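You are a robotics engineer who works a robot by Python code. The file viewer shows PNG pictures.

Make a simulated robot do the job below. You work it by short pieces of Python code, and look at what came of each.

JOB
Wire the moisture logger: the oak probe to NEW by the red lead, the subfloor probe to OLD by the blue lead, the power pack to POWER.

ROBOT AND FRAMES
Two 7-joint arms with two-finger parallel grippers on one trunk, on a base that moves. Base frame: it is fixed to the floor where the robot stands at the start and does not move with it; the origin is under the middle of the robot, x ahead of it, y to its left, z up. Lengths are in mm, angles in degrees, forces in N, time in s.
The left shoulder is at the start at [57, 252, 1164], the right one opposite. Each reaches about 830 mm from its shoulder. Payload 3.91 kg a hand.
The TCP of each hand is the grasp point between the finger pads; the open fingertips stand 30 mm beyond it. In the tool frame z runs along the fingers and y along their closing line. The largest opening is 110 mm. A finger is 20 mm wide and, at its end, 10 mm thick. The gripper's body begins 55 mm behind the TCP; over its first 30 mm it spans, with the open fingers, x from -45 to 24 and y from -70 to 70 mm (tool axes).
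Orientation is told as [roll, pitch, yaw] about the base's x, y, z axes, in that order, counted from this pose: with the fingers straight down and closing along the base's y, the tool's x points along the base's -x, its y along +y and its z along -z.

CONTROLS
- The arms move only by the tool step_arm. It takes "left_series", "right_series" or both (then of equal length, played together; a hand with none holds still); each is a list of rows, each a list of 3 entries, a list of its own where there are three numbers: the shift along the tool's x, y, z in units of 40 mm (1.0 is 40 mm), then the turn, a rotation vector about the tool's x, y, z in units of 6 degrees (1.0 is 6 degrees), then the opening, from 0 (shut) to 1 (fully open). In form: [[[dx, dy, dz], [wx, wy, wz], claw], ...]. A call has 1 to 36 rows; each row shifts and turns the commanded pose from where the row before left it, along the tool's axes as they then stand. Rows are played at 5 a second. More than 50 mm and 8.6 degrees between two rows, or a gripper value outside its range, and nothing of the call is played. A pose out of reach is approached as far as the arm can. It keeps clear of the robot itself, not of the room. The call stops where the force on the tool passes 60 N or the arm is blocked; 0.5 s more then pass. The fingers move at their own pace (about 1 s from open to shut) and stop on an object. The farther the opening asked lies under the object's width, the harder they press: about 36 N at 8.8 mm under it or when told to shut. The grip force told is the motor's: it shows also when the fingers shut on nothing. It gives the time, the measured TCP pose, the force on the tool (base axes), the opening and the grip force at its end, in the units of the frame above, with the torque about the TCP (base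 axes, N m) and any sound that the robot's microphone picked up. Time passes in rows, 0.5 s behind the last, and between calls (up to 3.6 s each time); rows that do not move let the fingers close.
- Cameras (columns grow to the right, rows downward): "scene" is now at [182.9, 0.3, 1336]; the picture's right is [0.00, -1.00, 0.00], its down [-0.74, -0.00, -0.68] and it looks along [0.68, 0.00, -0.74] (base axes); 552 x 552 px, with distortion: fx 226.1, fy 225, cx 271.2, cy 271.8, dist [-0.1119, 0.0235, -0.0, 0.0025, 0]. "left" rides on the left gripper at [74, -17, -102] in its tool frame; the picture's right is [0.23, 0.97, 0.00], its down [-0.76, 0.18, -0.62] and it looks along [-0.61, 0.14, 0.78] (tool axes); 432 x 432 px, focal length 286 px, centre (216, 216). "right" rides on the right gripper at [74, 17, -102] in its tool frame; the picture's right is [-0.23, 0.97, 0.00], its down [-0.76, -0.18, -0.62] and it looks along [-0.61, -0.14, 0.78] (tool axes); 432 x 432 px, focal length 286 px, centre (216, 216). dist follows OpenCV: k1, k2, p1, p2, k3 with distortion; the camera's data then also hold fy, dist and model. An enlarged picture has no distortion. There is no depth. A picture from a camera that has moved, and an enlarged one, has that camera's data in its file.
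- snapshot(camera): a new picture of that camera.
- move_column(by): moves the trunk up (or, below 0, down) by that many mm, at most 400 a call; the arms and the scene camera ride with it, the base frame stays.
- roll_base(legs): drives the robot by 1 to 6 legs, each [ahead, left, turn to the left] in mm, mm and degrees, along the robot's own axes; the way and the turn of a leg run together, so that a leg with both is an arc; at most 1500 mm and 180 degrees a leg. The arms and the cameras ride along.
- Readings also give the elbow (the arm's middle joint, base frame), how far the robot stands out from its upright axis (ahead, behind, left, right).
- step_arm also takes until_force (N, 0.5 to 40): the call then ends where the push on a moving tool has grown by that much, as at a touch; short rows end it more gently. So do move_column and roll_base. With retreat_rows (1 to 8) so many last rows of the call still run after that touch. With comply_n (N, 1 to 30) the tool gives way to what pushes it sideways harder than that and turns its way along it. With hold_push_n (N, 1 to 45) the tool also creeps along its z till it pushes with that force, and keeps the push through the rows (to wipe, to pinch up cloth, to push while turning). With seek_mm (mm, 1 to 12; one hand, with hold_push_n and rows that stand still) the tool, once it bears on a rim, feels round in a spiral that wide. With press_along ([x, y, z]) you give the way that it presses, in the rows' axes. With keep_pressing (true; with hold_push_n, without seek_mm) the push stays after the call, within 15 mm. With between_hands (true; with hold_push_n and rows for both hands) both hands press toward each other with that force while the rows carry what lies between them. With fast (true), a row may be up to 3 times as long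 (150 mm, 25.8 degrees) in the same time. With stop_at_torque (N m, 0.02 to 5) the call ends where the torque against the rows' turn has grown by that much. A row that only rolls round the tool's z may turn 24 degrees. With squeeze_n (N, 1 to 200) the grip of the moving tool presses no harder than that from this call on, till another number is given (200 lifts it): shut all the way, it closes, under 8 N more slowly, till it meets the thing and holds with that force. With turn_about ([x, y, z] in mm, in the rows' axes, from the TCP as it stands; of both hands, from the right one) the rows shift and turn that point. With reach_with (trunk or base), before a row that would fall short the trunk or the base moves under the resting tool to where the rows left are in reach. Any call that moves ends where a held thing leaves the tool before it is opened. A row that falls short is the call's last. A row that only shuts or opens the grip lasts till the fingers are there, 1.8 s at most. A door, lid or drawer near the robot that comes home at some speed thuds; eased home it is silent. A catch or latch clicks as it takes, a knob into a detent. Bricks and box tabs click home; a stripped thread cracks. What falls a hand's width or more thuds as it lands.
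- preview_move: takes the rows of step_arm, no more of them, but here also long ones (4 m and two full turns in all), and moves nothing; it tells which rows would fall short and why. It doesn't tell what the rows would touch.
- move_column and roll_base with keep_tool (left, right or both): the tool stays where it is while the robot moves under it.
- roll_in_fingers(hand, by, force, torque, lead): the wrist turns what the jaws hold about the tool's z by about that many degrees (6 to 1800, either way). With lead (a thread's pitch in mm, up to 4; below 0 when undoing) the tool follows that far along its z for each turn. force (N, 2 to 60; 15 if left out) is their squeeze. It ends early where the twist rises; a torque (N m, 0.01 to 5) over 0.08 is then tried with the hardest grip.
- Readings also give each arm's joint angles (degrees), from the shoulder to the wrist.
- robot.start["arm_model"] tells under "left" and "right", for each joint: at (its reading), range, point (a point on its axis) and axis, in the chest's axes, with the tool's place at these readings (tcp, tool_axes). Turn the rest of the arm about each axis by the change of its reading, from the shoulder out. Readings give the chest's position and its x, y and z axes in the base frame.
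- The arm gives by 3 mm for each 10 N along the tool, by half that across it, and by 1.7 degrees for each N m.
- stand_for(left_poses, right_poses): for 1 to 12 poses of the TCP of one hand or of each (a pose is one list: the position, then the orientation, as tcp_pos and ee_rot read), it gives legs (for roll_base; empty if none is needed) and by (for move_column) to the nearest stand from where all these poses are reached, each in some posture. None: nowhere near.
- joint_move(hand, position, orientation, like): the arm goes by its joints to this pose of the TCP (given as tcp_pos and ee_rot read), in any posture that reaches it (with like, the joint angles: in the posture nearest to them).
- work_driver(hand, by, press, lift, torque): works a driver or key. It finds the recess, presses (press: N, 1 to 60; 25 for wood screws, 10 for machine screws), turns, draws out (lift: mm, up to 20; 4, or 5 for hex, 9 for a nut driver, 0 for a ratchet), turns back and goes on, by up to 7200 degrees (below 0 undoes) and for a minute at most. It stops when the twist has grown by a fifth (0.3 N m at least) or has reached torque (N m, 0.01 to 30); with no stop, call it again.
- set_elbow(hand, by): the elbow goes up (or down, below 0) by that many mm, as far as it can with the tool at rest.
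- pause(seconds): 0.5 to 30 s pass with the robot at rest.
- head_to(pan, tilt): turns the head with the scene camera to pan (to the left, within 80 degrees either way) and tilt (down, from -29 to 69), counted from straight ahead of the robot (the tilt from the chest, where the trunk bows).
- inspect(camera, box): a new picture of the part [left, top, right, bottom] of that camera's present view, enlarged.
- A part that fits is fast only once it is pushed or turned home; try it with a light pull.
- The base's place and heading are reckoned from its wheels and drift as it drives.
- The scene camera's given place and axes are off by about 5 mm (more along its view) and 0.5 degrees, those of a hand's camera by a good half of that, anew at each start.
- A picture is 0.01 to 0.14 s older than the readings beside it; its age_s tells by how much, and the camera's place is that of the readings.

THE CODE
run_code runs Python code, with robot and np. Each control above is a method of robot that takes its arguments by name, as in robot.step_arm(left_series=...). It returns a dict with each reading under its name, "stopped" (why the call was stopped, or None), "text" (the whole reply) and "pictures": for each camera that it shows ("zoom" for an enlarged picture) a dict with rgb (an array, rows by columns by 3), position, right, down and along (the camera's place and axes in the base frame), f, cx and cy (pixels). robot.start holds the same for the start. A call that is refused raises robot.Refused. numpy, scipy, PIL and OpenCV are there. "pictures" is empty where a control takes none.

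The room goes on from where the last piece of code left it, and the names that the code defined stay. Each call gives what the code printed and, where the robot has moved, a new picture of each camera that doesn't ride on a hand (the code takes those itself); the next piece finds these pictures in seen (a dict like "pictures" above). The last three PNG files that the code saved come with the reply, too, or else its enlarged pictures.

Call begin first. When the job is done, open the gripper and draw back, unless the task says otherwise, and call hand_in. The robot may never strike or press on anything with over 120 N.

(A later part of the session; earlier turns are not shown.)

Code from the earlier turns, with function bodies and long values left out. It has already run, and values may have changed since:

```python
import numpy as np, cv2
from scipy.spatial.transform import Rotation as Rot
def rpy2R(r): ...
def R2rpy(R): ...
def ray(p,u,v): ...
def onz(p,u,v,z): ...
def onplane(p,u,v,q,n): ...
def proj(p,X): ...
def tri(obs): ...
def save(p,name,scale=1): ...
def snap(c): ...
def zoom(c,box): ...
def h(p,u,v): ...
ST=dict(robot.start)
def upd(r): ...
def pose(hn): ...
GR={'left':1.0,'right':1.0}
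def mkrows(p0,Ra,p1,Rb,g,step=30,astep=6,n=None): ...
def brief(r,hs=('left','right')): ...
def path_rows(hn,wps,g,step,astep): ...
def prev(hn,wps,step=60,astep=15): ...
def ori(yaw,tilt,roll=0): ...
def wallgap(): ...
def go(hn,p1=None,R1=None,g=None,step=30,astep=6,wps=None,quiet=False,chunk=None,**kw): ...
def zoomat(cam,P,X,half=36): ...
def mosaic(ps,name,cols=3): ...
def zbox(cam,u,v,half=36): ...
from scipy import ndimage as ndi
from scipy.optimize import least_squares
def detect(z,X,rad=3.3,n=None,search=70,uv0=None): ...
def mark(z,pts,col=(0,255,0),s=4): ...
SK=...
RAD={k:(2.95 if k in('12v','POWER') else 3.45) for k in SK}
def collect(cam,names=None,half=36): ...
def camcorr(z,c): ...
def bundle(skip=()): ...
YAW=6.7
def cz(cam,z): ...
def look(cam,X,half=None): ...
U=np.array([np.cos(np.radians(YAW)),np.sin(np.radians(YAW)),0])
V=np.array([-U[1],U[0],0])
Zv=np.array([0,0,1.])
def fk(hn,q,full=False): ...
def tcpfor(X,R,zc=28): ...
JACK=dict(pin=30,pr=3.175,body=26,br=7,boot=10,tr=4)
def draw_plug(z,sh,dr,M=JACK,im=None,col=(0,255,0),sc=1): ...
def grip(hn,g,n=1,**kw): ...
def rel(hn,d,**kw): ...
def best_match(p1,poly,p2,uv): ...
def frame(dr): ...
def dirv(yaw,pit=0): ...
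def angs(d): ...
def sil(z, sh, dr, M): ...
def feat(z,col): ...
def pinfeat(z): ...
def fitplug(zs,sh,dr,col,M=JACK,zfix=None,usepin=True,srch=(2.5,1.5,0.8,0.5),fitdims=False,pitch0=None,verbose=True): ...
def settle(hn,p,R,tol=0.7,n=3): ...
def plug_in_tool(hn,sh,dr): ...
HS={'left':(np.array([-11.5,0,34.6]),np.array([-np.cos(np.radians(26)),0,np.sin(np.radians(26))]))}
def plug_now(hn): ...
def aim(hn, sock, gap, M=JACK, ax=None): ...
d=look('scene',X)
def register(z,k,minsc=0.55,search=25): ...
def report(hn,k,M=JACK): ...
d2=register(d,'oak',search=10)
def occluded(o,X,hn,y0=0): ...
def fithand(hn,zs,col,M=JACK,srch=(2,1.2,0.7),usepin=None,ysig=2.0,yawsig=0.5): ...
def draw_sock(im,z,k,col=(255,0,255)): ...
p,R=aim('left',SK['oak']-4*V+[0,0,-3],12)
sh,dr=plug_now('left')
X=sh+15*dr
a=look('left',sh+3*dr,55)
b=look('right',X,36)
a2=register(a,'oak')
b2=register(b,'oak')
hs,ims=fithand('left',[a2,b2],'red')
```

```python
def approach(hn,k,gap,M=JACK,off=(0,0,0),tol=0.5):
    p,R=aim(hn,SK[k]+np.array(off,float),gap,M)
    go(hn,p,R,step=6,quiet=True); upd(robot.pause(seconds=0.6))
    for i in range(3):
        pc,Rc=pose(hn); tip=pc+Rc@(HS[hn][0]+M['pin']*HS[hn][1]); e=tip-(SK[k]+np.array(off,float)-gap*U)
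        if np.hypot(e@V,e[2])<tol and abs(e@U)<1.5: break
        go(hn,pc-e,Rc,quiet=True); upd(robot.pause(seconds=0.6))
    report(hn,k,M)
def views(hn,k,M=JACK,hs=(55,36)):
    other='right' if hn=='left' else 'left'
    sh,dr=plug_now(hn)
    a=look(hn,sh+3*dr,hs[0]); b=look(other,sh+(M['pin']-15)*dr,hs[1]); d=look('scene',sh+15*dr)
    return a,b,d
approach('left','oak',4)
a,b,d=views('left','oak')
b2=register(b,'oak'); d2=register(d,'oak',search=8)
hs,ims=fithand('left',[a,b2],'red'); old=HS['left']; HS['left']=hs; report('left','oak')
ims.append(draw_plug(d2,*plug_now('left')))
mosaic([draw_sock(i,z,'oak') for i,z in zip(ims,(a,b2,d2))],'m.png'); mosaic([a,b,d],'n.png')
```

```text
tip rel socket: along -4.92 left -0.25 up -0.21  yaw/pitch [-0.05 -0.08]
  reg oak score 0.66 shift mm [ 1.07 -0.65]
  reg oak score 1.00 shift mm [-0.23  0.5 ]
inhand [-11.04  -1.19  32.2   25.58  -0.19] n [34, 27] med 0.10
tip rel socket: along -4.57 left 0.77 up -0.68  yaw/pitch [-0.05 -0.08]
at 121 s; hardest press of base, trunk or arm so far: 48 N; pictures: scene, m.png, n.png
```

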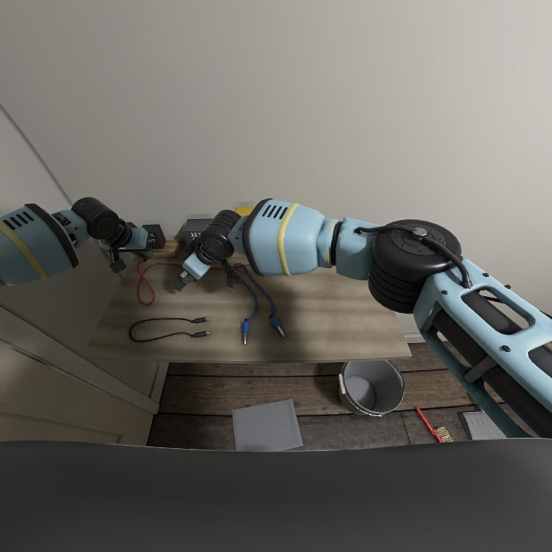

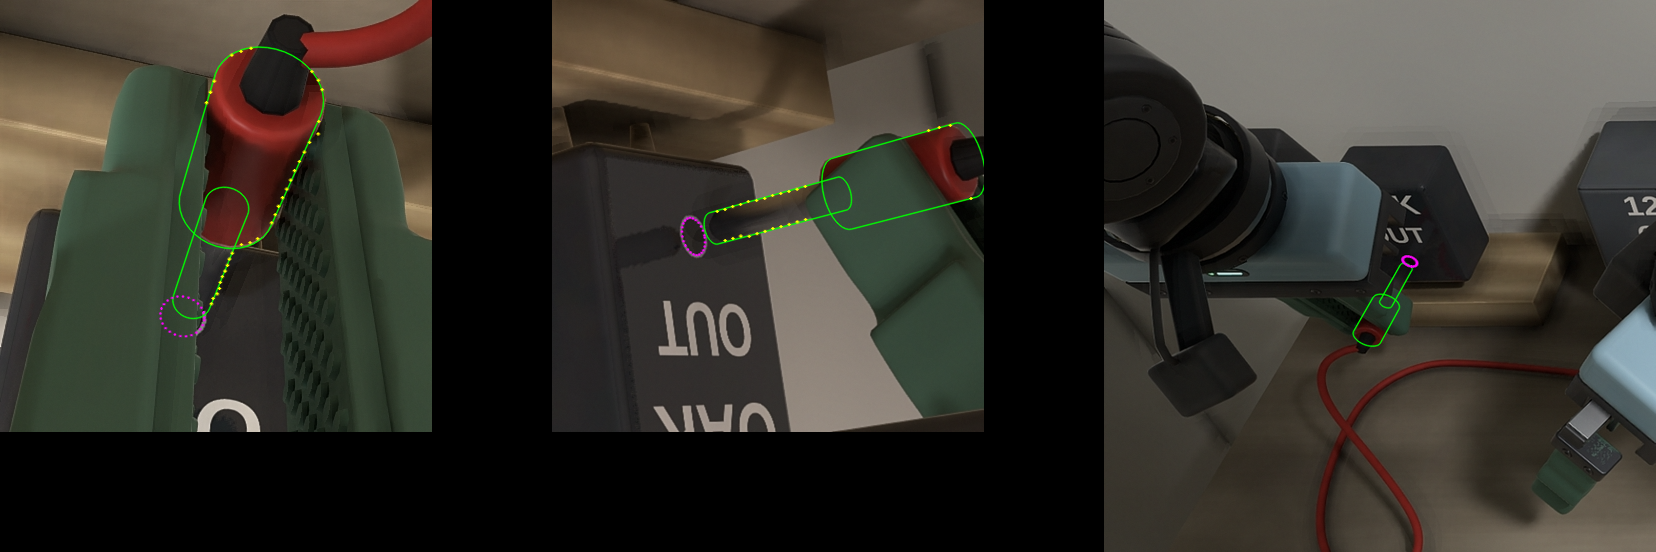

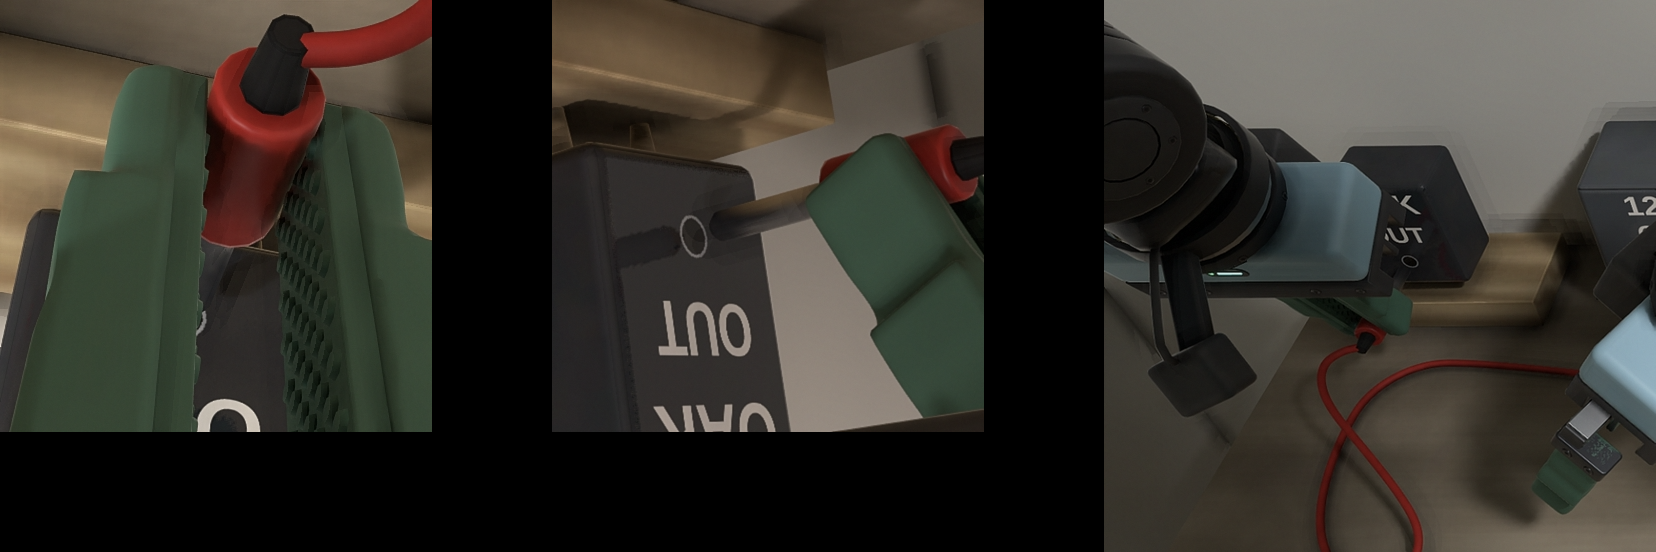

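```python
for i in range(4):
    r=upd(robot.pause(seconds=0.7)); P=snap('left'); p,R=pose('left')
    print(r['time'],p,ST['left_ee_rot'],'cam in tool',R.T@(P['position']-p),R.T@P['along']*100,ST['chest position'],r.get('left_mean force'))
```

```text
122.1 [610.7 264.2 924.7] [0.1, -25.5, 6.8] cam in tool [  73.44  -17.48 -104.3 ] [-60.65  14.    78.26] [52.6, -175.7, 1174.3] [-0.46, 0.13, -0.06]
122.8 [610.7 264.2 924.7] [0.1, -25.5, 6.8] cam in tool [  73.44  -17.48 -104.3 ] [-60.65  14.    78.26] [52.6, -175.7, 1174.3] [0.21, -0.01, -0.21]
123.5 [610.7 264.3 924.7] [0.1, -25.5, 6.8] cam in tool [  73.45  -17.58 -104.31] [-60.66  14.01  78.26] [52.6, -175.7, 1174.3] [0.12, -0.26, -0.56]
124.2 [610.7 264.3 924.7] [0.1, -25.5, 6.8] cam in tool [  73.53  -17.47 -104.35] [-60.66  14.02  78.26] [52.6, -175.7, 1174.3] [-0.05, 0.09, 0.0]
at 124 s; hardest press of base, trunk or arm so far: 48 N; pictures: scene
```

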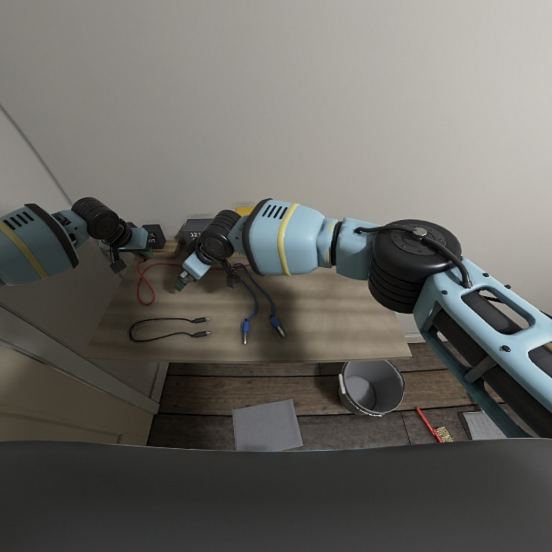

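```python
def shift(hn,d,n=1,**kw):
    R=pose(hn)[1]; v=(R.T@np.array(d,float)/n/40).tolist()
    return upd(robot.step_arm(**{hn+'_series':[[v,[0,0,0],float(GR[hn])]]*n},**kw))
for i in range(6):
    shift('left',(-6 if i%2==0 else 6)*U); upd(robot.pause(seconds=0.5)); P=snap('left'); p,R=pose('left')
    print(p,ST['left_ee_rot'],'cam',P['position'],np.array(P['along'])*100,'in tool',R.T@(P['position']-p),R.T@P['along']*100,R.T@P['right']*100)
```

```text
[605.  265.4 924.6] [0.1, -25.5, 6.8] cam [497.2 234.9 985.5] [ 86.14  24.62 -44.42] in tool [  73.66  -17.34 -102.64] [-60.71  14.11  78.2 ] [22.67 97.4   0.03]
[610.7 265.5 925.5] [0.1, -25.5, 6.8] cam [503.1 235.4 986.9] [ 86.13  24.49 -44.52] in tool [  73.22  -16.97 -102.98] [-60.64  13.98  78.28] [22.74 97.37  0.22]
[605.5 264.9 925.2] [0.1, -25.5, 6.8] cam [497.9 234.5 985.2] [ 86.12  24.66 -44.45] in tool [  73.85  -17.27 -101.73] [-60.68  14.15  78.22] [22.77 97.37  0.04]
[611.3 265.2 924.7] [0.1, -25.5, 6.8] cam [503.7 234.3 985.4] [ 86.11  24.65 -44.47] in tool [  73.61  -17.76 -102.39] [-60.66  14.14  78.23] [22.67 97.4  -0.04]
[606.4 264.6 925. ] [0.1, -25.5, 6.8] cam [497.8 235.  986.8] [ 86.05  24.72 -44.54] in tool [  73.89  -16.35 -103.74] [-60.59  14.22  78.27] [22.75 97.38 -0.08]
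[611.8 265.3 926.8] [0.1, -25.5, 6.8] cam [504.  235.  985.7] [ 86.11  24.72 -44.44] in tool [  74.5   -17.15 -100.82] [-60.68  14.21  78.21] [22.8  97.37 -0.01]
at 131 s; hardest press of base, trunk or arm so far: 48 N; pictures: scene
```

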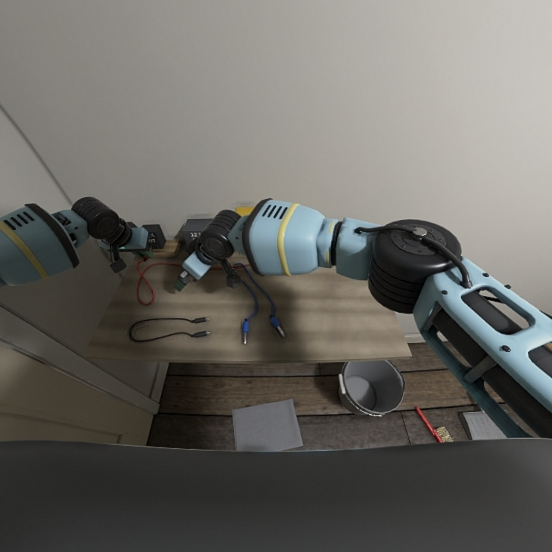

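```python
shift('left',-0.7*V+0.6*Zv)
r=shift('left',14*U,n=14,until_force=4); brief(r,('left',)); report('left','oak')
a,b,d=views('left','oak'); mosaic([a,b,d],'n.png')
```

```text
t=134.8 stopped=None
 left p=[625.0, 266.3, 925.9] rot=[0.0, -25.6, 7.0] F=[-0.7, -1.2, -0.8] T=[-0.05, 0.07, -0.06] w=12.6 gf=35.9
    q=[106.4, 49.5, -90.5, 77.3, 73.1, -60.8, 32.6] elb=[248.4, 336.5, 1134.4]
 extra {"left joints allow a turn about the tool's z of": [200.0, -140.0], 'hardest press of base, trunk or arm so far': '48 N', 'stops so far': 1}
tip rel socket: along 10.00 left 1.08 up 0.62  yaw/pitch [0.11 0.02]
at 135 s; hardest press of base, trunk or arm so far: 48 N; pictures: scene, n.png
```

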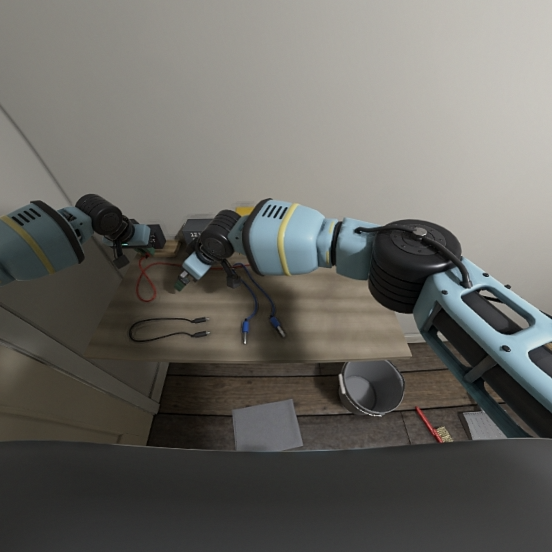

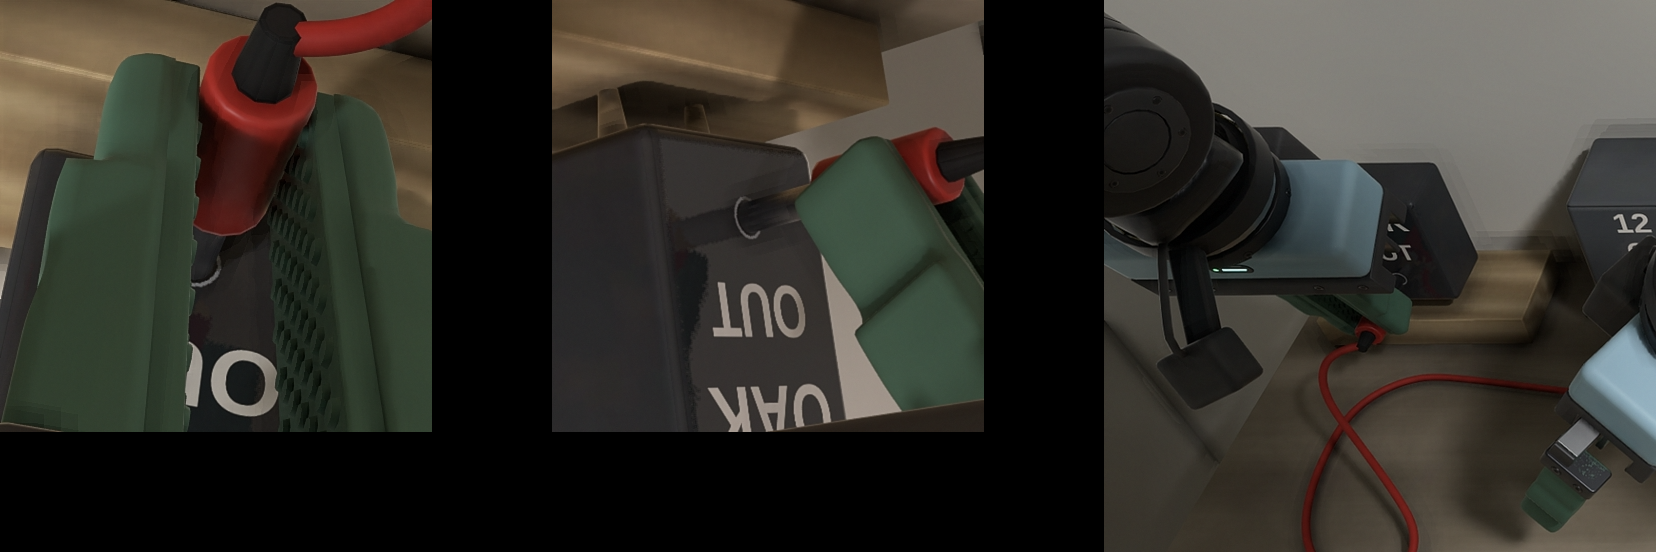

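```python
def fuvz(hn,r):
    F=np.array(r.get(hn+'_mean force',r[hn+'_contact_force'])); return np.array([F@U,F@V,F[2]])
def depth(hn,k,M=JACK):
    sh,dr=plug_now(hn); e=sh+M['pin']*dr-SK[k]; return np.array([e@U,e@V,e[2]])
def extra(r): return {k:v for k,v in r.items() if 'sound' in k or 'hear' in k or 'click' in str(v) and k!='text' or 'click' in k}
def push(hn,k,M=JACK,steps=10,d=2,fmax=15,uf=None):
    for i in range(steps):
        r=shift(hn,d*U,n=2,until_force=uf or max(fmax,5)); F=fuvz(hn,r)
        print('depth',depth(hn,k,M),'F',F,'T',r[hn+'_torque'],'w',r[hn+'_width'],extra(r),(r['stopped'] or '')[:60])
        if r['stopped'] or -F[0]>fmax or np.hypot(F[1],F[2])>8: break
    return r
r=push('left','oak',steps=11,fmax=10)
a,b,d=views('left','oak'); mosaic([a,b,d],'n.png')
```

```text
depth [10.38  1.72 -0.97] F [-2.45 -1.12 -0.4 ] T [-0.01, 0.08, -0.04] w 12.6 {} 
depth [12.97 -0.08  0.92] F [-3.32 -1.72  0.3 ] T [-0.11, 0.04, -0.02] w 12.6 {} 
depth [14.78  0.42  0.73] F [-3.29 -2.33 -1.2 ] T [-0.11, 0.11, -0.13] w 12.6 {} 
depth [16.2   0.55  0.23] F [-3.59 -2.3  -1.1 ] T [-0.06, 0.13, -0.08] w 12.6 {} 
depth [19.11  0.41 -0.76] F [-4.61 -2.38 -2.  ] T [-0.12, 0.18, -0.14] w 12.6 {} 
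depth [19.15  0.98 -1.14] F [-6.79 -2.12 -1.  ] T [-0.07, 0.22, -0.12] w 12.6 {} 
depth [19.19  1.28  0.06] F [-10.39  -2.71   0.4 ] T [-0.11, 0.21, -0.14] w 12.6 {}
at 140 s; hardest press of base, trunk or arm so far: 48 N; pictures: scene, n.png
```

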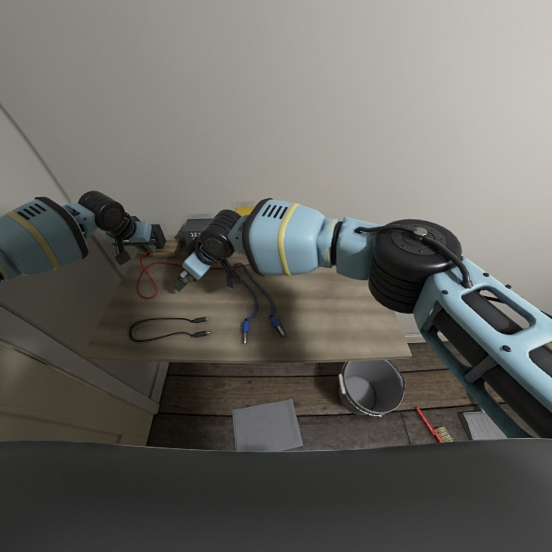

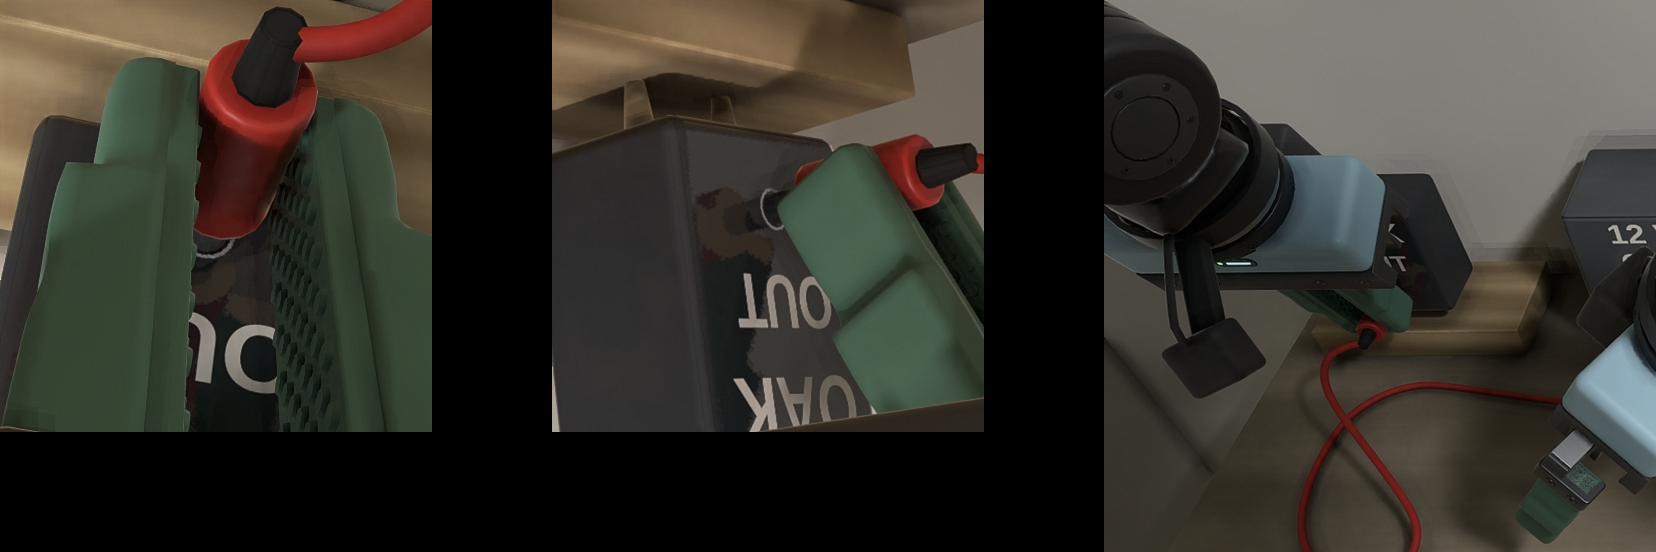

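```python
shift('left',-0.7*V)
r=push('left','oak',steps=8,fmax=22)
a,b,d=views('left','oak'); mosaic([draw_sock(draw_plug(z,*plug_now('left')),z,'oak') for z in(a,b,d)],'n.png')
```

```text
depth [21.95 -0.6   0.24] F [-9.24 -2.34  0.8 ] T [-0.08, 0.21, -0.04] w 12.6 {} 
depth [25.39  0.72 -0.95] F [-8.05 -1.67 -1.4 ] T [-0.06, 0.26, -0.07] w 12.6 {} 
depth [27.49  1.48 -0.15] F [-9.5 -1.2 -1.8] T [-0.06, 0.26, -0.07] w 12.6 {} 
depth [26.59 -0.22 -0.45] F [-9.2  -2.04 -1.1 ] T [-0.1, 0.25, -0.05] w 12.6 {} 
depth [30.23  0.76 -0.95] F [-9.27 -1.73 -2.2 ] T [-0.07, 0.29, -0.08] w 12.6 {'heard': 'snap'} 
depth [30.46  0.75 -1.03] F [-14.63  -4.52  -1.2 ] T [-0.1, 0.34, -0.06] w 12.6 {} 
depth [30.37  0.84 -1.12] F [-20.52  -4.13  -0.3 ] T [-0.14, 0.32, -0.13] w 12.6 {} 
depth [30.43  0.83 -1.11] F [-21.62  -2.29   0.4 ] T [-0.11, 0.34, -0.14] w 12.6 {}
at 146 s; hardest press of base, trunk or arm so far: 48 N; pictures: scene, n.png
```

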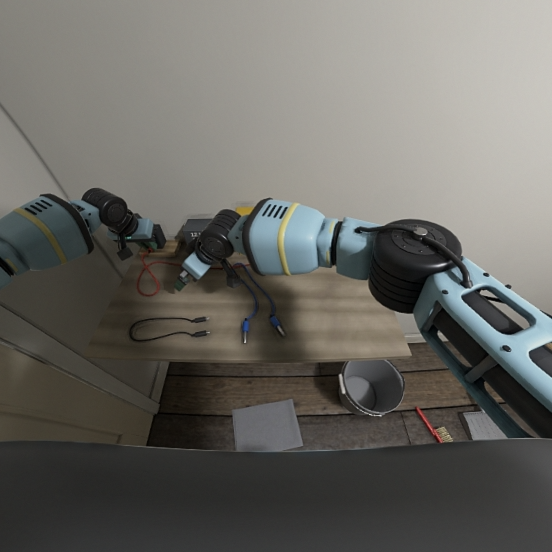

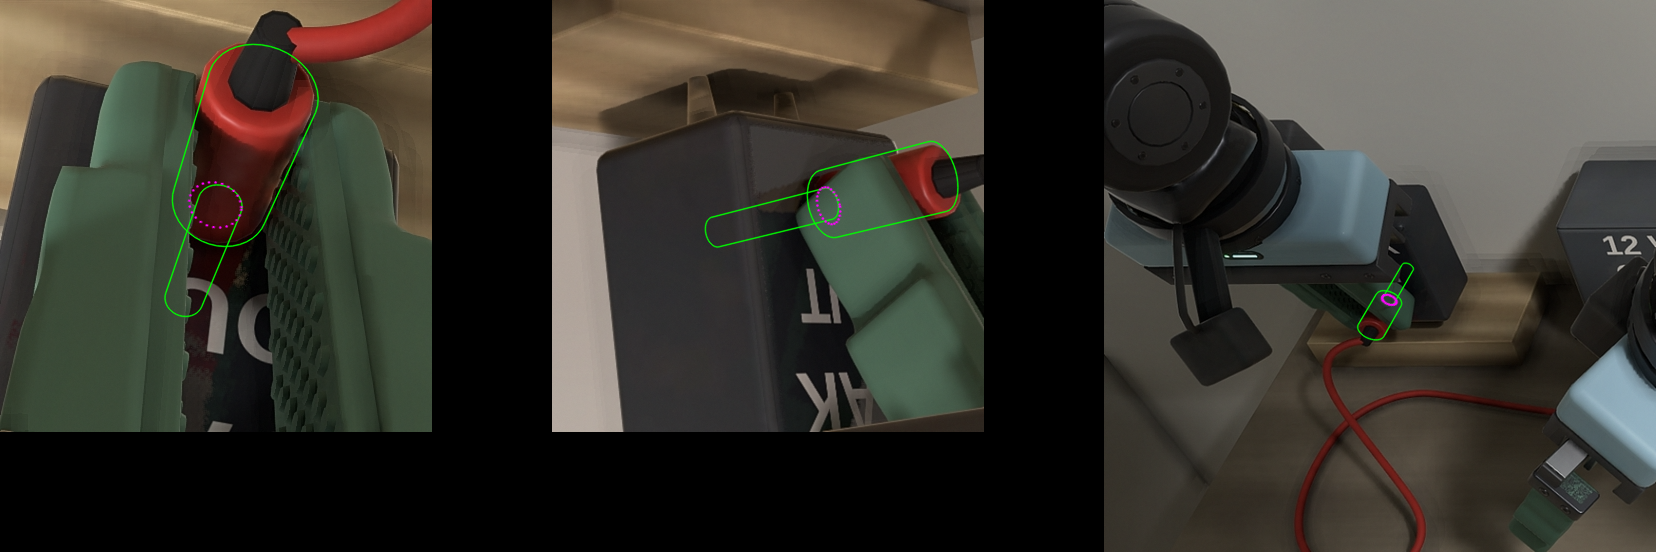

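```python
def unload(hn,k,M=JACK):
    for i in range(14):
        r=upd(robot.pause(seconds=0.6)); F=fuvz(hn,r); print('F',F,'depth',depth(hn,k,M),extra(r))
        if F[0]>-2.0: break
        shift(hn,min(2.0,0.2*-F[0]+0.3)*-U+np.clip(0.15*F[1],-.5,.5)*V+np.clip(0.15*F[2],-.5,.5)*Zv)
def release(hn,w=28):
    r=grip(hn,w/110,2); print(extra(r))
    R=pose(hn)[1]; r=shift(hn,-45*R[:,2],n=6); print(extra(r),r['stopped'])
    r=shift(hn,-30*U+20*Zv,n=3); brief(r,(hn,))
unload('left','oak'); release('left')
upd(robot.pause(seconds=0.5))
X=SK['oak']-10*U
a=look('left',X,55); b=look('right',X,36); d=look('scene',X,70)
mosaic([a,draw_plug(b,SK['oak'],U),d],'n.png'); save(b,'b.png',2)
```

```text
F [-22.32  -2.27   0.14] depth [30.37  0.81 -1.21] {}
F [-19.21  -2.41  -0.2 ] depth [30.42  0.73 -1.11] {}
F [-14.89  -2.13  -0.99] depth [30.41  0.82 -1.13] {}
F [-9.98 -0.35 -1.22] depth [30.43  0.82 -0.95] {}
F [-5.03 -1.02 -1.58] depth [30.41  0.75 -0.96] {}
F [-2.78  0.11 -1.78] depth [30.53  0.74 -0.78] {}
F [-0.29  1.54 -2.09] depth [30.47  0.84 -0.79] {}
t=154.0 stopped=None
 left p=[645.5, 267.5, 925.8] rot=[0.2, -25.4, 7.2] F=[0.7, 0.1, 0.5] T=[0.0, -0.04, 0.03] w=27.4 gf=0.1
    q=[107.4, 45.8, -91.2, 70.5, 75.3, -60.3, 29.4] elb=[262.6, 325.6, 1137.7]
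 extra {'left_mean force': [0.0, 0.67, -0.7], 'right_mean force': [-0.19, -0.13, 0.35], "left joints allow a turn about the tool's z of": [200.0, -140.0], 'hardest press of base, trunk or arm so far': '48 N', 'stops so far': 1}
{}
{} None
t=156.5 stopped=None
 left p=[595.1, 261.9, 985.9] rot=[0.3, -25.4, 7.2] F=[-0.5, 0.4, -0.3] T=[0.01, 0.03, 0.01] w=27.4 gf=0.0
    q=[114.7, 55.1, -91.5, 87.7, 75.5, -67.9, 36.2] elb=[226.5, 359.1, 1163.0]
 extra {"left joints allow a turn about the tool's z of": [210.0, -140.0], 'hardest press of base, trunk or arm so far': '48 N', 'stops so far': 1}
at 157 s; hardest press of base, trunk or arm so far: 48 N; pictures: scene, n.png, b.png
```

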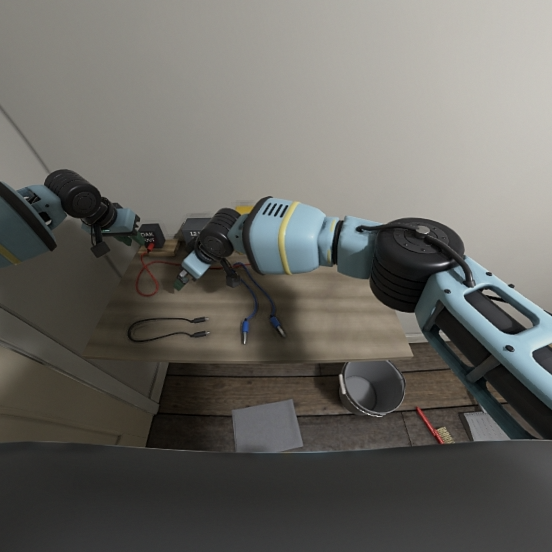

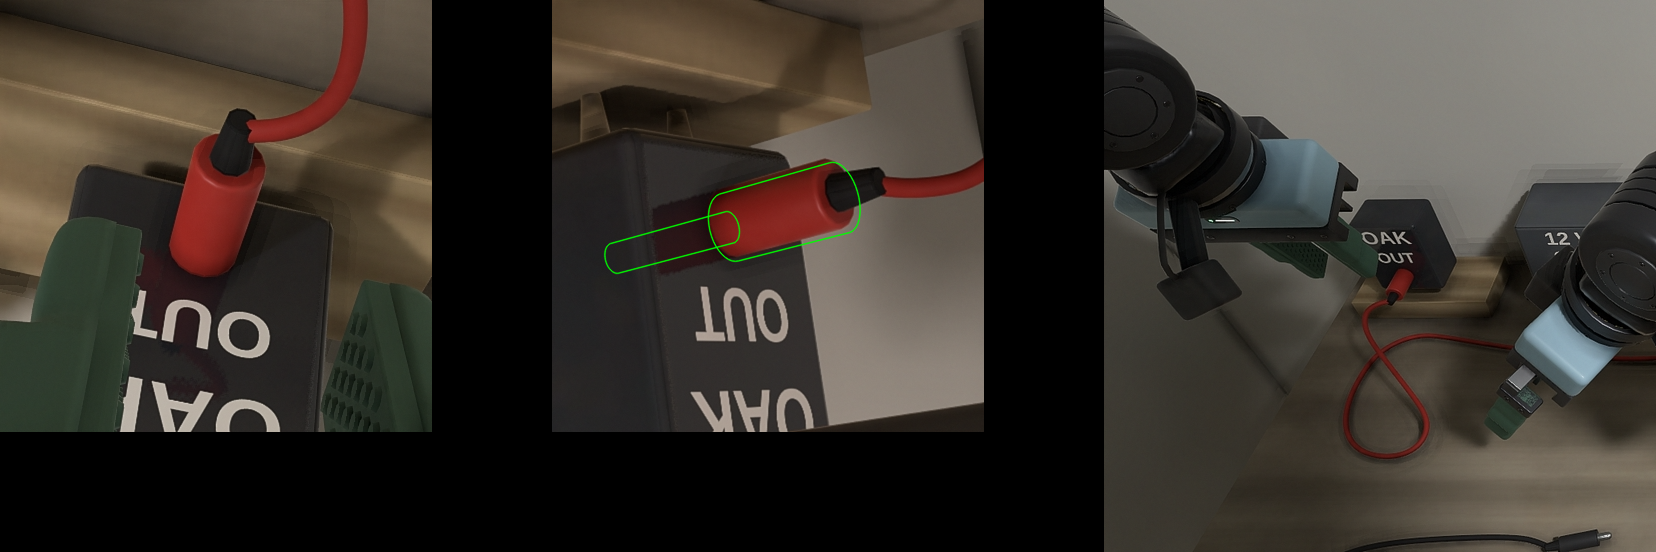

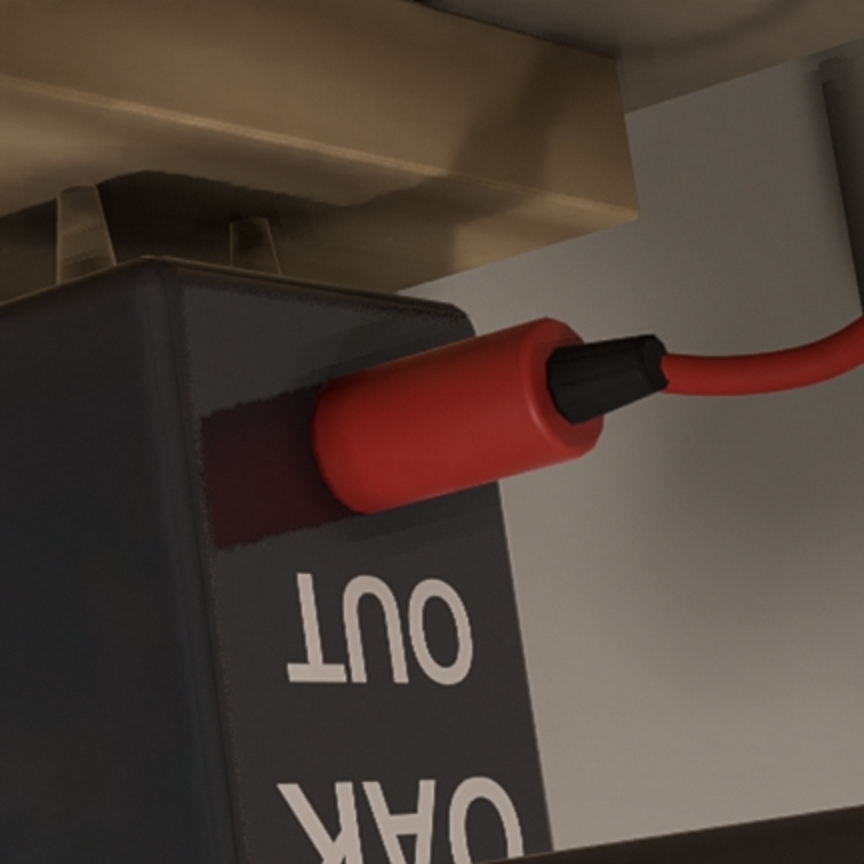

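```python
go('right',wps=[([545,0,990],ori(60,25)),([520,-250,1000],ori(40,15))],step=25,quiet=True)
go('left',[540,120,1010],ori(-40,20),step=20)
upd(robot.pause(seconds=0.5))
XF=np.array([652,-72,857.])
a=look('left',XF+[0,20,0],60); b=look('right',XF+[0,20,0],70); d=look('scene',XF+[-60,0,0],65)
sh,dr,ims=fitplug([a,b,d],XF+13*dirv(-81),dirv(-81),'red',srch=(4,2.5,1.2,0.6),zfix=857); mosaic(ims,'m.png'); FS,FD=sh,dr
```

```text
t=163.9 stopped=None
 left p=[539.0, 120.3, 1011.1] rot=[0.1, -20.2, -40.4] F=[0.1, -0.2, 0.4] T=[0.0, -0.03, -0.01] w=27.4 gf=0.0
    q=[114.8, 51.6, -88.1, 100.2, 90.8, -72.5, 1.5] elb=[238.4, 343.4, 1173.6]
 extra {"left joints allow a turn about the tool's z of": [170.0, -170.0], 'hardest press of base, trunk or arm so far': '48 N', 'stops so far': 1}
   wall gap 85
fit sh [650.34 -88.01 862.33] yaw,pitch [-79.17   2.08] [] n [41, 41, 64] med 0.20000069609962565
at 164 s; hardest press of base, trunk or arm so far: 48 N; pictures: scene, m.png
```

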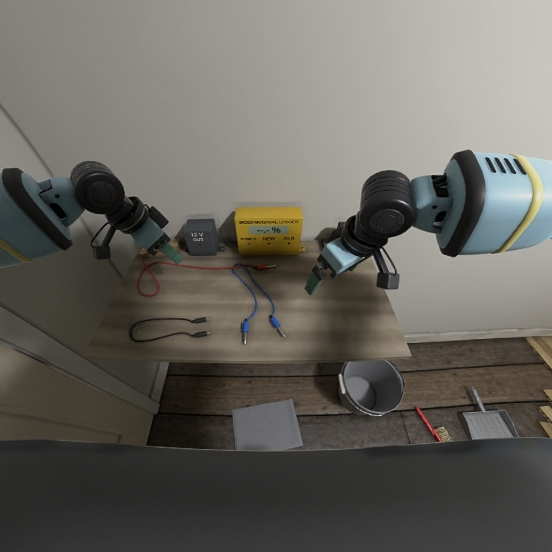

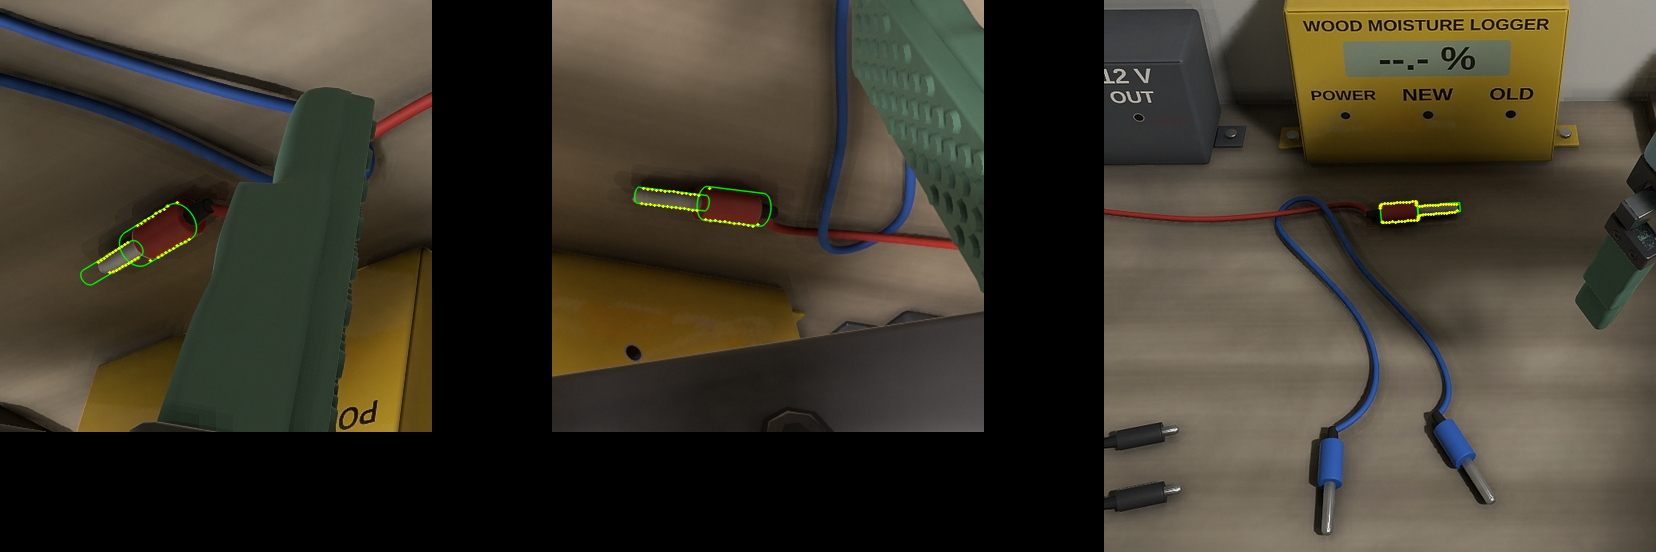

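```python
sh,dr,ims=fitplug([b,d],np.array([654,-85,857.]),dirv(-80),'red',srch=(2,1.2,0.6),zfix=857,pitch0=0); FS,FD=sh,dr
XF=FS-11*FD; RP=ori(9,20); un=dirv(9)
corner=XF+15*un; corner[2]=852.5
Pp=corner-RP@np.array([10,0,30.]); print(Pp,(SK['NEW']-XF)@U)
go('right',wps=[(Pp+[-45,-20,70],RP),(Pp+[0,0,35],RP)],g=0,step=20)
upd(robot.pause(seconds=0.5))
a=look('left',XF+[10,0,20],70); b=look('right',XF,60); mosaic([a,b],'m.png')
```

```text
fit sh [655.22 -86.85 857.01] yaw,pitch [-78.66  -0.02] [] n [15, 66] med 0.17001483947992568
[667.02 -73.85 884.11] 55.997500951506844
t=167.6 stopped=None
 right p=[667.8, -74.0, 918.3] rot=[0.3, -19.6, 8.9] F=[0.7, 0.4, 0.3] T=[-0.02, 0.0, 0.02] w=0.2 gf=27.8
    q=[114.5, -5.2, -108.0, 47.6, 86.6, -64.7, 54.5] elb=[419.7, -321.4, 1159.7]
 extra {"right joints allow a turn about the tool's z of": [110.0, -220.0], 'hardest press of base, trunk or arm so far': '48 N', 'stops so far': 1}
at 168 s; hardest press of base, trunk or arm so far: 48 N; pictures: scene, m.png
```

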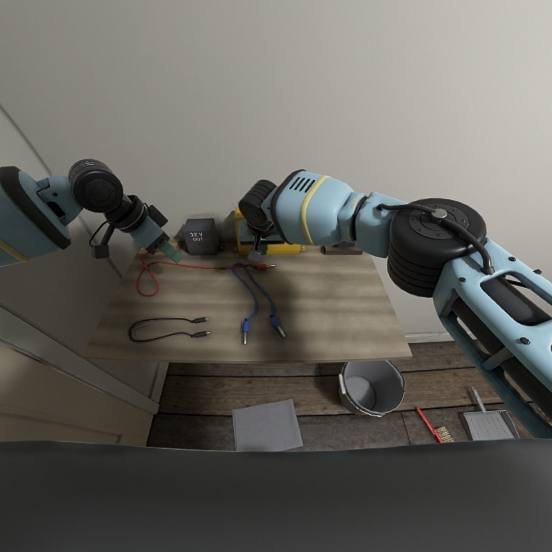

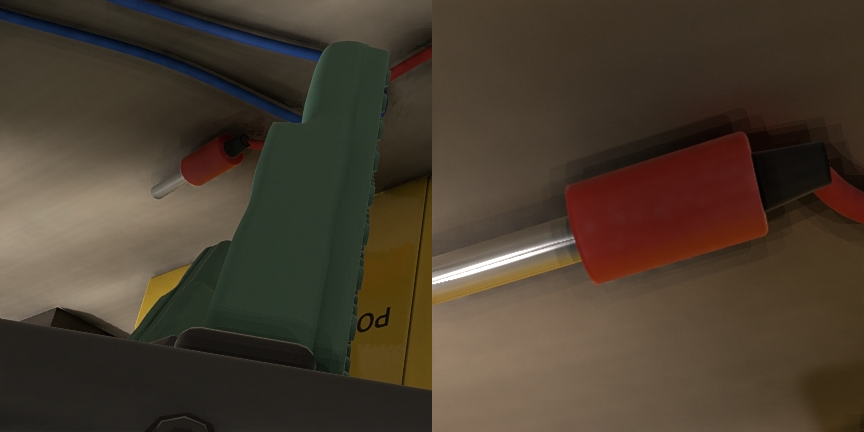

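```python
grip('left',1.0,1)
r=shift('right',4*V-34*Zv,n=8,until_force=4); brief(r,('right',))
r=shift('right',-40*un,n=10,until_force=6); brief(r,('right',))
b=look('right',XF-35*un,90); a=look('left',XF-35*un,60); mosaic([a,b],'m.png')
```

```text
t=169.0 stopped=None
 left p=[538.2, 120.9, 1012.0] rot=[-0.1, -20.3, -40.3] F=[0.9, -0.6, -0.1] T=[0.01, 0.0, 0.02] w=109.8 gf=0.1
    q=[115.4, 51.6, -87.8, 100.2, 91.0, -72.8, 1.6] elb=[242.8, 345.6, 1170.9]
 extra {'left_mean force': [-0.39, 0.22, -0.16], 'right_mean force': [-0.08, -0.03, 0.05], "left joints allow a turn about the tool's z of": [170.0, -170.0], 'hardest press of base, trunk or arm so far': '48 N', 'stops so far': 1}
t=171.0 stopped=None
 right p=[668.5, -70.0, 885.5] rot=[0.2, -20.0, 8.9] F=[-0.5, -0.6, 0.0] T=[0.01, -0.01, -0.01] w=0.2 gf=27.9
    q=[110.6, -7.2, -108.5, 43.8, 84.4, -62.3, 54.1] elb=[415.2, -316.8, 1137.5]
 extra {"right joints allow a turn about the tool's z of": [120.0, -220.0], 'hardest press of base, trunk or arm so far': '48 N', 'stops so far': 1}
t=173.4 stopped=None
 right p=[627.5, -76.3, 885.3] rot=[0.1, -20.1, 8.8] F=[0.0, 0.9, 0.4] T=[0.02, 0.01, -0.01] w=0.2 gf=27.6
    q=[114.5, -1.4, -112.0, 61.7, 82.0, -61.7, 66.9] elb=[425.6, -348.0, 1156.3]
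 extra {"right joints allow a turn about the tool's z of": [110.0, -240.0], 'hardest press of base, trunk or arm so far': '48 N', 'stops so far': 1}
at 173 s; hardest press of base, trunk or arm so far: 48 N; pictures: scene, m.png
```

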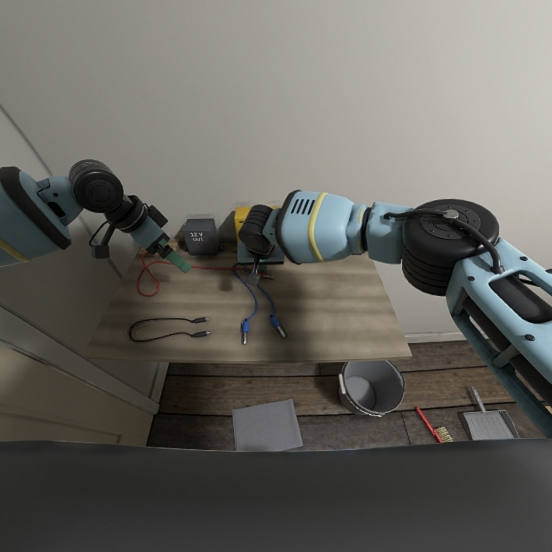

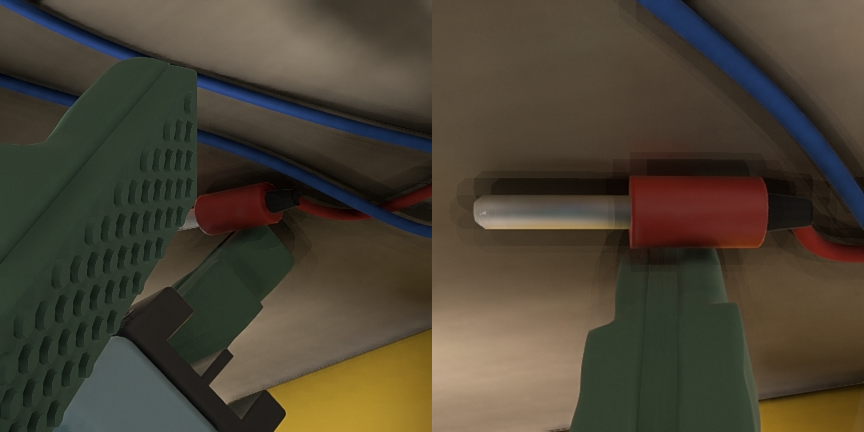

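```python
shift('right',4*un+9*V,n=3)
r=shift('right',-19*un,n=6,until_force=6); brief(r,('right',))
shift('right',6*un,n=2); shift('right',60*Zv,n=4)
XB2=np.array([470,-133,857.]); RB=ori(34.7,0)
go('right',tcpfor(XB2+[0,0,70],RB),RB,g=30/110,step=25)
upd(robot.pause(seconds=0.5))
b=look('right',XB2,60); a=look('left',XF-50*un,60); d=look('scene',XF-60*un); mosaic([a,b,d],'m.png')
```

```text
t=176.5 stopped=None
 right p=[611.1, -69.6, 885.4] rot=[0.3, -20.1, 8.7] F=[0.8, -1.1, 1.6] T=[0.0, 0.0, -0.03] w=0.2 gf=28.5
    q=[115.3, -1.8, -113.2, 64.9, 81.7, -61.5, 70.7] elb=[427.4, -343.2, 1160.1]
 extra {"right joints allow a turn about the tool's z of": [100.0, -240.0], 'hardest press of base, trunk or arm so far': '48 N', 'stops so far': 1}
t=181.0 stopped=None
 right p=[471.0, -131.7, 954.8] rot=[0.0, -0.1, 34.5] F=[0.6, -0.7, 0.1] T=[0.01, -0.01, 0.01] w=29.8 gf=0.1
    q=[123.5, 12.9, -105.7, 96.6, 98.2, -75.6, 53.7] elb=[429.4, -429.3, 1217.0]
 extra {"right joints allow a turn about the tool's z of": [120.0, -220.0], 'hardest press of base, trunk or arm so far': '48 N', 'stops so far': 1}
at 182 s; hardest press of base, trunk or arm so far: 48 N; pictures: scene, m.png
```

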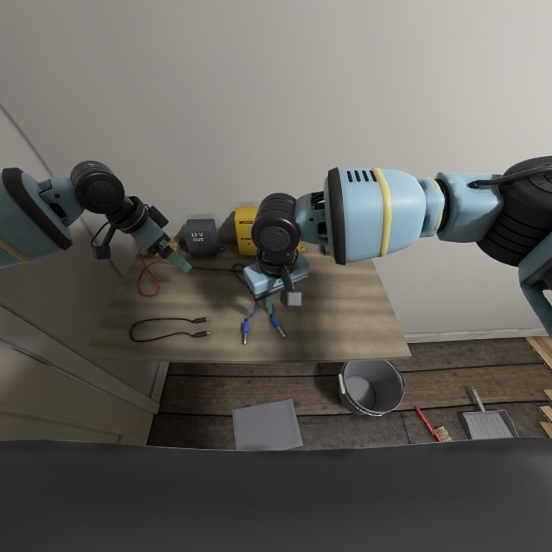

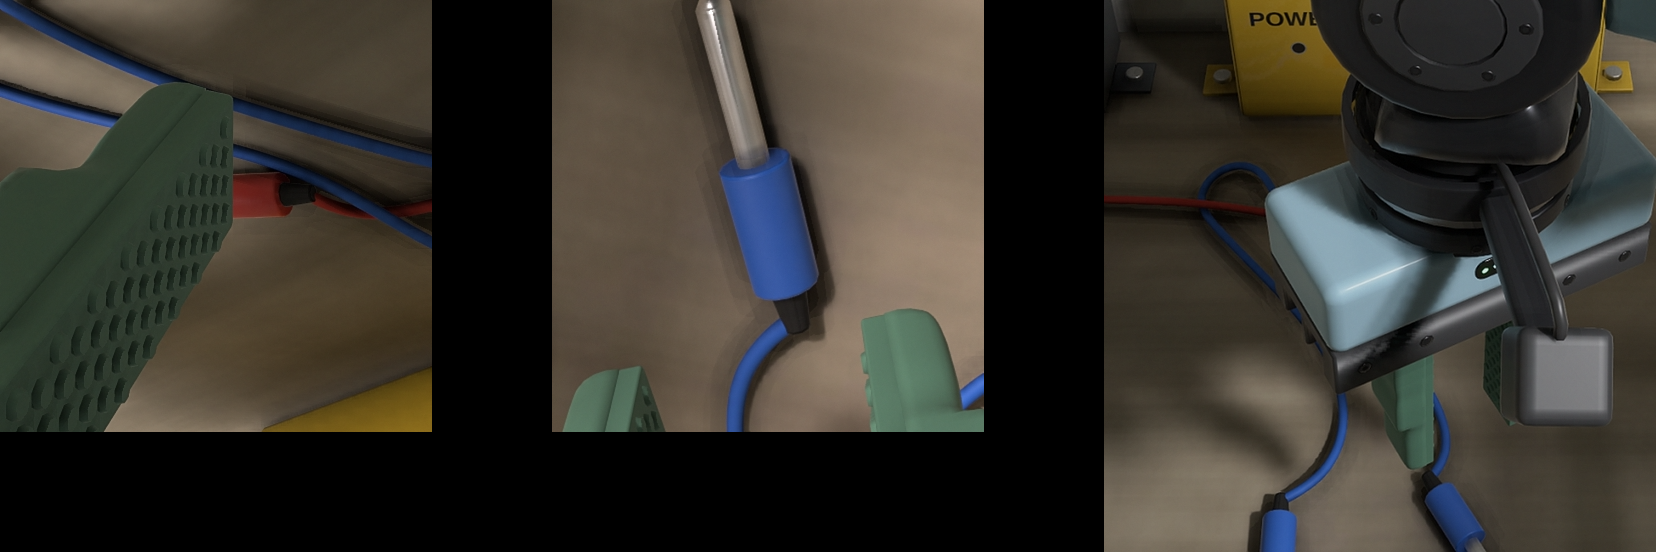

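```python
def fitflat(zs,sh,yaw,col,M=JACK,srch=(3,2,1.2,0.6),usepin=True):
    # plug lying on the table: fit x, y and heading only
    zc=850+M['br']+0.15; x=np.r_[sh[:2],yaw]
    F=[feat(z,col) for z in zs]; PF=[pinfeat(z) for z in zs]
    PL=lambda y:(np.r_[y[:2],zc],dirv(y[2]))
    for sr in srch:
        con=[]; pts=[[] for z in zs]; s,dr=PL(x)
        for iz,z in enumerate(zs):
            H,W=F[iz].shape
            for j,e in enumerate(sil(z,s,dr,M)):
                X,nn,part=e[:3]
                if part=='pin' and (not usepin or sr>1.5): continue
                if any(occluded(z['position'],X,hn) for hn in('left','right')): continue
                pp=proj(z,X); tg=proj(z,X+0.1*(e[3] if part=='end' else dr))-pp; tg/=np.linalg.norm(tg); n2=np.array([-tg[1],tg[0]])
                ref=pp-proj(z,s-M['body']/2*dr) if part=='end' else proj(z,X+nn)-pp
                if n2@ref<0:n2=-n2
                ppm=z['f']/((X-z['position'])@z['along']); L=max(2.0,sr*ppm)
                ts=np.arange(-L-1,L+1.01,0.25); Q=pp[None]+ts[:,None]*n2
                if Q.min()<1 or Q[:,0].max()>W-2 or Q[:,1].max()>H-2: continue
                if part=='pin':
                    v=np.stack([ndi.map_coordinates(PF[iz][...,c],[Q[:,1],Q[:,0]],order=1) for c in range(3)],1); gr=np.linalg.norm(v[8:]-v[:-8],axis=1); th=0.15
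                else:
                    v=ndi.map_coordinates(F[iz],[Q[:,1],Q[:,0]],order=1); gr=-(v[8:]-v[:-8]); th=0.1
                i=gr.argmax()
                if gr[i]<th or i==0 or i==len(gr)-1: continue
                con.append((iz,j,Q[i+4],n2,ppm)); pts[iz].append(Q[i+4])
        def res(y):
            S=[sil(z,*PL(y),M) for z in zs]
            return np.array([(proj(zs[iz],S[iz][j][0])-q)@n2/ppm/0.3 for iz,j,q,n2,ppm in con]+list((y-x)/10))
        x=least_squares(res,x,loss='soft_l1').x
    s,dr=PL(x); print('flat',x,[len(q) for q in pts]); ims=[]
    for z,P in zip(zs,pts):
        im=draw_plug(z,s,dr,M)
        for q in P: cv2.circle(im,(int(q[0]*16),int(q[1]*16)),16,(255,255,0),-1,cv2.LINE_AA,4)
        ims.append(im)
    return s,x[2],ims
def guess(z,tip,rear,M=JACK):
    zc=850+M['br']; t=onz(z,*tip,zc); r=onz(z,*rear,zc); d=(t-r)/np.linalg.norm(t-r); print('length',np.linalg.norm(t-r))
    return (t+r)/2+d*((M['body']+M['boot']-M['pin'])/2),angs(d)[0]
s,yw=guess(b,(706-552,0),(799-552,330)); s,yw,ims=fitflat([b],s,yw,'blue'); mosaic(ims,'m.png')
XB2=s-13*dirv(yw); RB=ori(yw+180,0)
go('right',tcpfor(XB2+[0,0,14],RB),RB,quiet=True,step=15)
r=shift('right',-22*Zv,n=11,until_force=3); print(r['stopped'],pose('right')[0])
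shift('right',1.0*Zv); grip('right',0,2)
shift('right',50*Zv+8*U,n=5)
go('right',wps=[([570,-200,965],ori(75,0)),([650,-222,955],ori(110,0))],step=15,astep=4)
upd(robot.pause(seconds=0.5))
a=look('left',[630,-70,860],80); d=look('scene',[630,-120,860],60); mosaic(ims+[a,d],'m.png')
```

```text
length 65.61783444662635
flat [ 461.33 -139.71 -143.97] [64]
stopped in row 11 (right hand): the force on the tool changed by as much as was asked; the commanded pose now lies on the row's line, as far along as the tool got [ 471.3 -133.4  880.5]
t=187.1 stopped=None
 right p=[470.7, -133.2, 880.3] rot=[0.2, 0.2, 36.0] F=[-0.1, -0.4, -0.4] T=[0.04, 0.01, -0.01] w=12.3 gf=36.2
    q=[116.8, 11.5, -110.4, 94.0, 92.1, -70.1, 52.4] elb=[432.8, -420.5, 1174.1]
 extra {'left_mean force': [-0.32, 0.46, 0.14], 'right_mean force': [0.08, 0.05, 0.18], "right joints allow a turn about the tool's z of": [120.0, -220.0], 'hardest press of base, trunk or arm so far': '48 N', 'stops so far': 1}
t=193.1 stopped=None
 right p=[649.8, -222.3, 955.5] rot=[-0.2, 0.2, 109.9] F=[0.1, 0.7, -0.2] T=[0.03, -0.01, -0.03] w=12.3 gf=36.0
    q=[116.9, 14.9, -100.9, 60.1, 97.5, -82.7, -58.6] elb=[433.0, -440.5, 1180.5]
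 extra {"right joints allow a turn about the tool's z of": [230.0, -110.0], 'hardest press of base, trunk or arm so far': '48 N', 'stops so far': 1}
at 194 s; hardest press of base, trunk or arm so far: 48 N; pictures: scene, m.png
```

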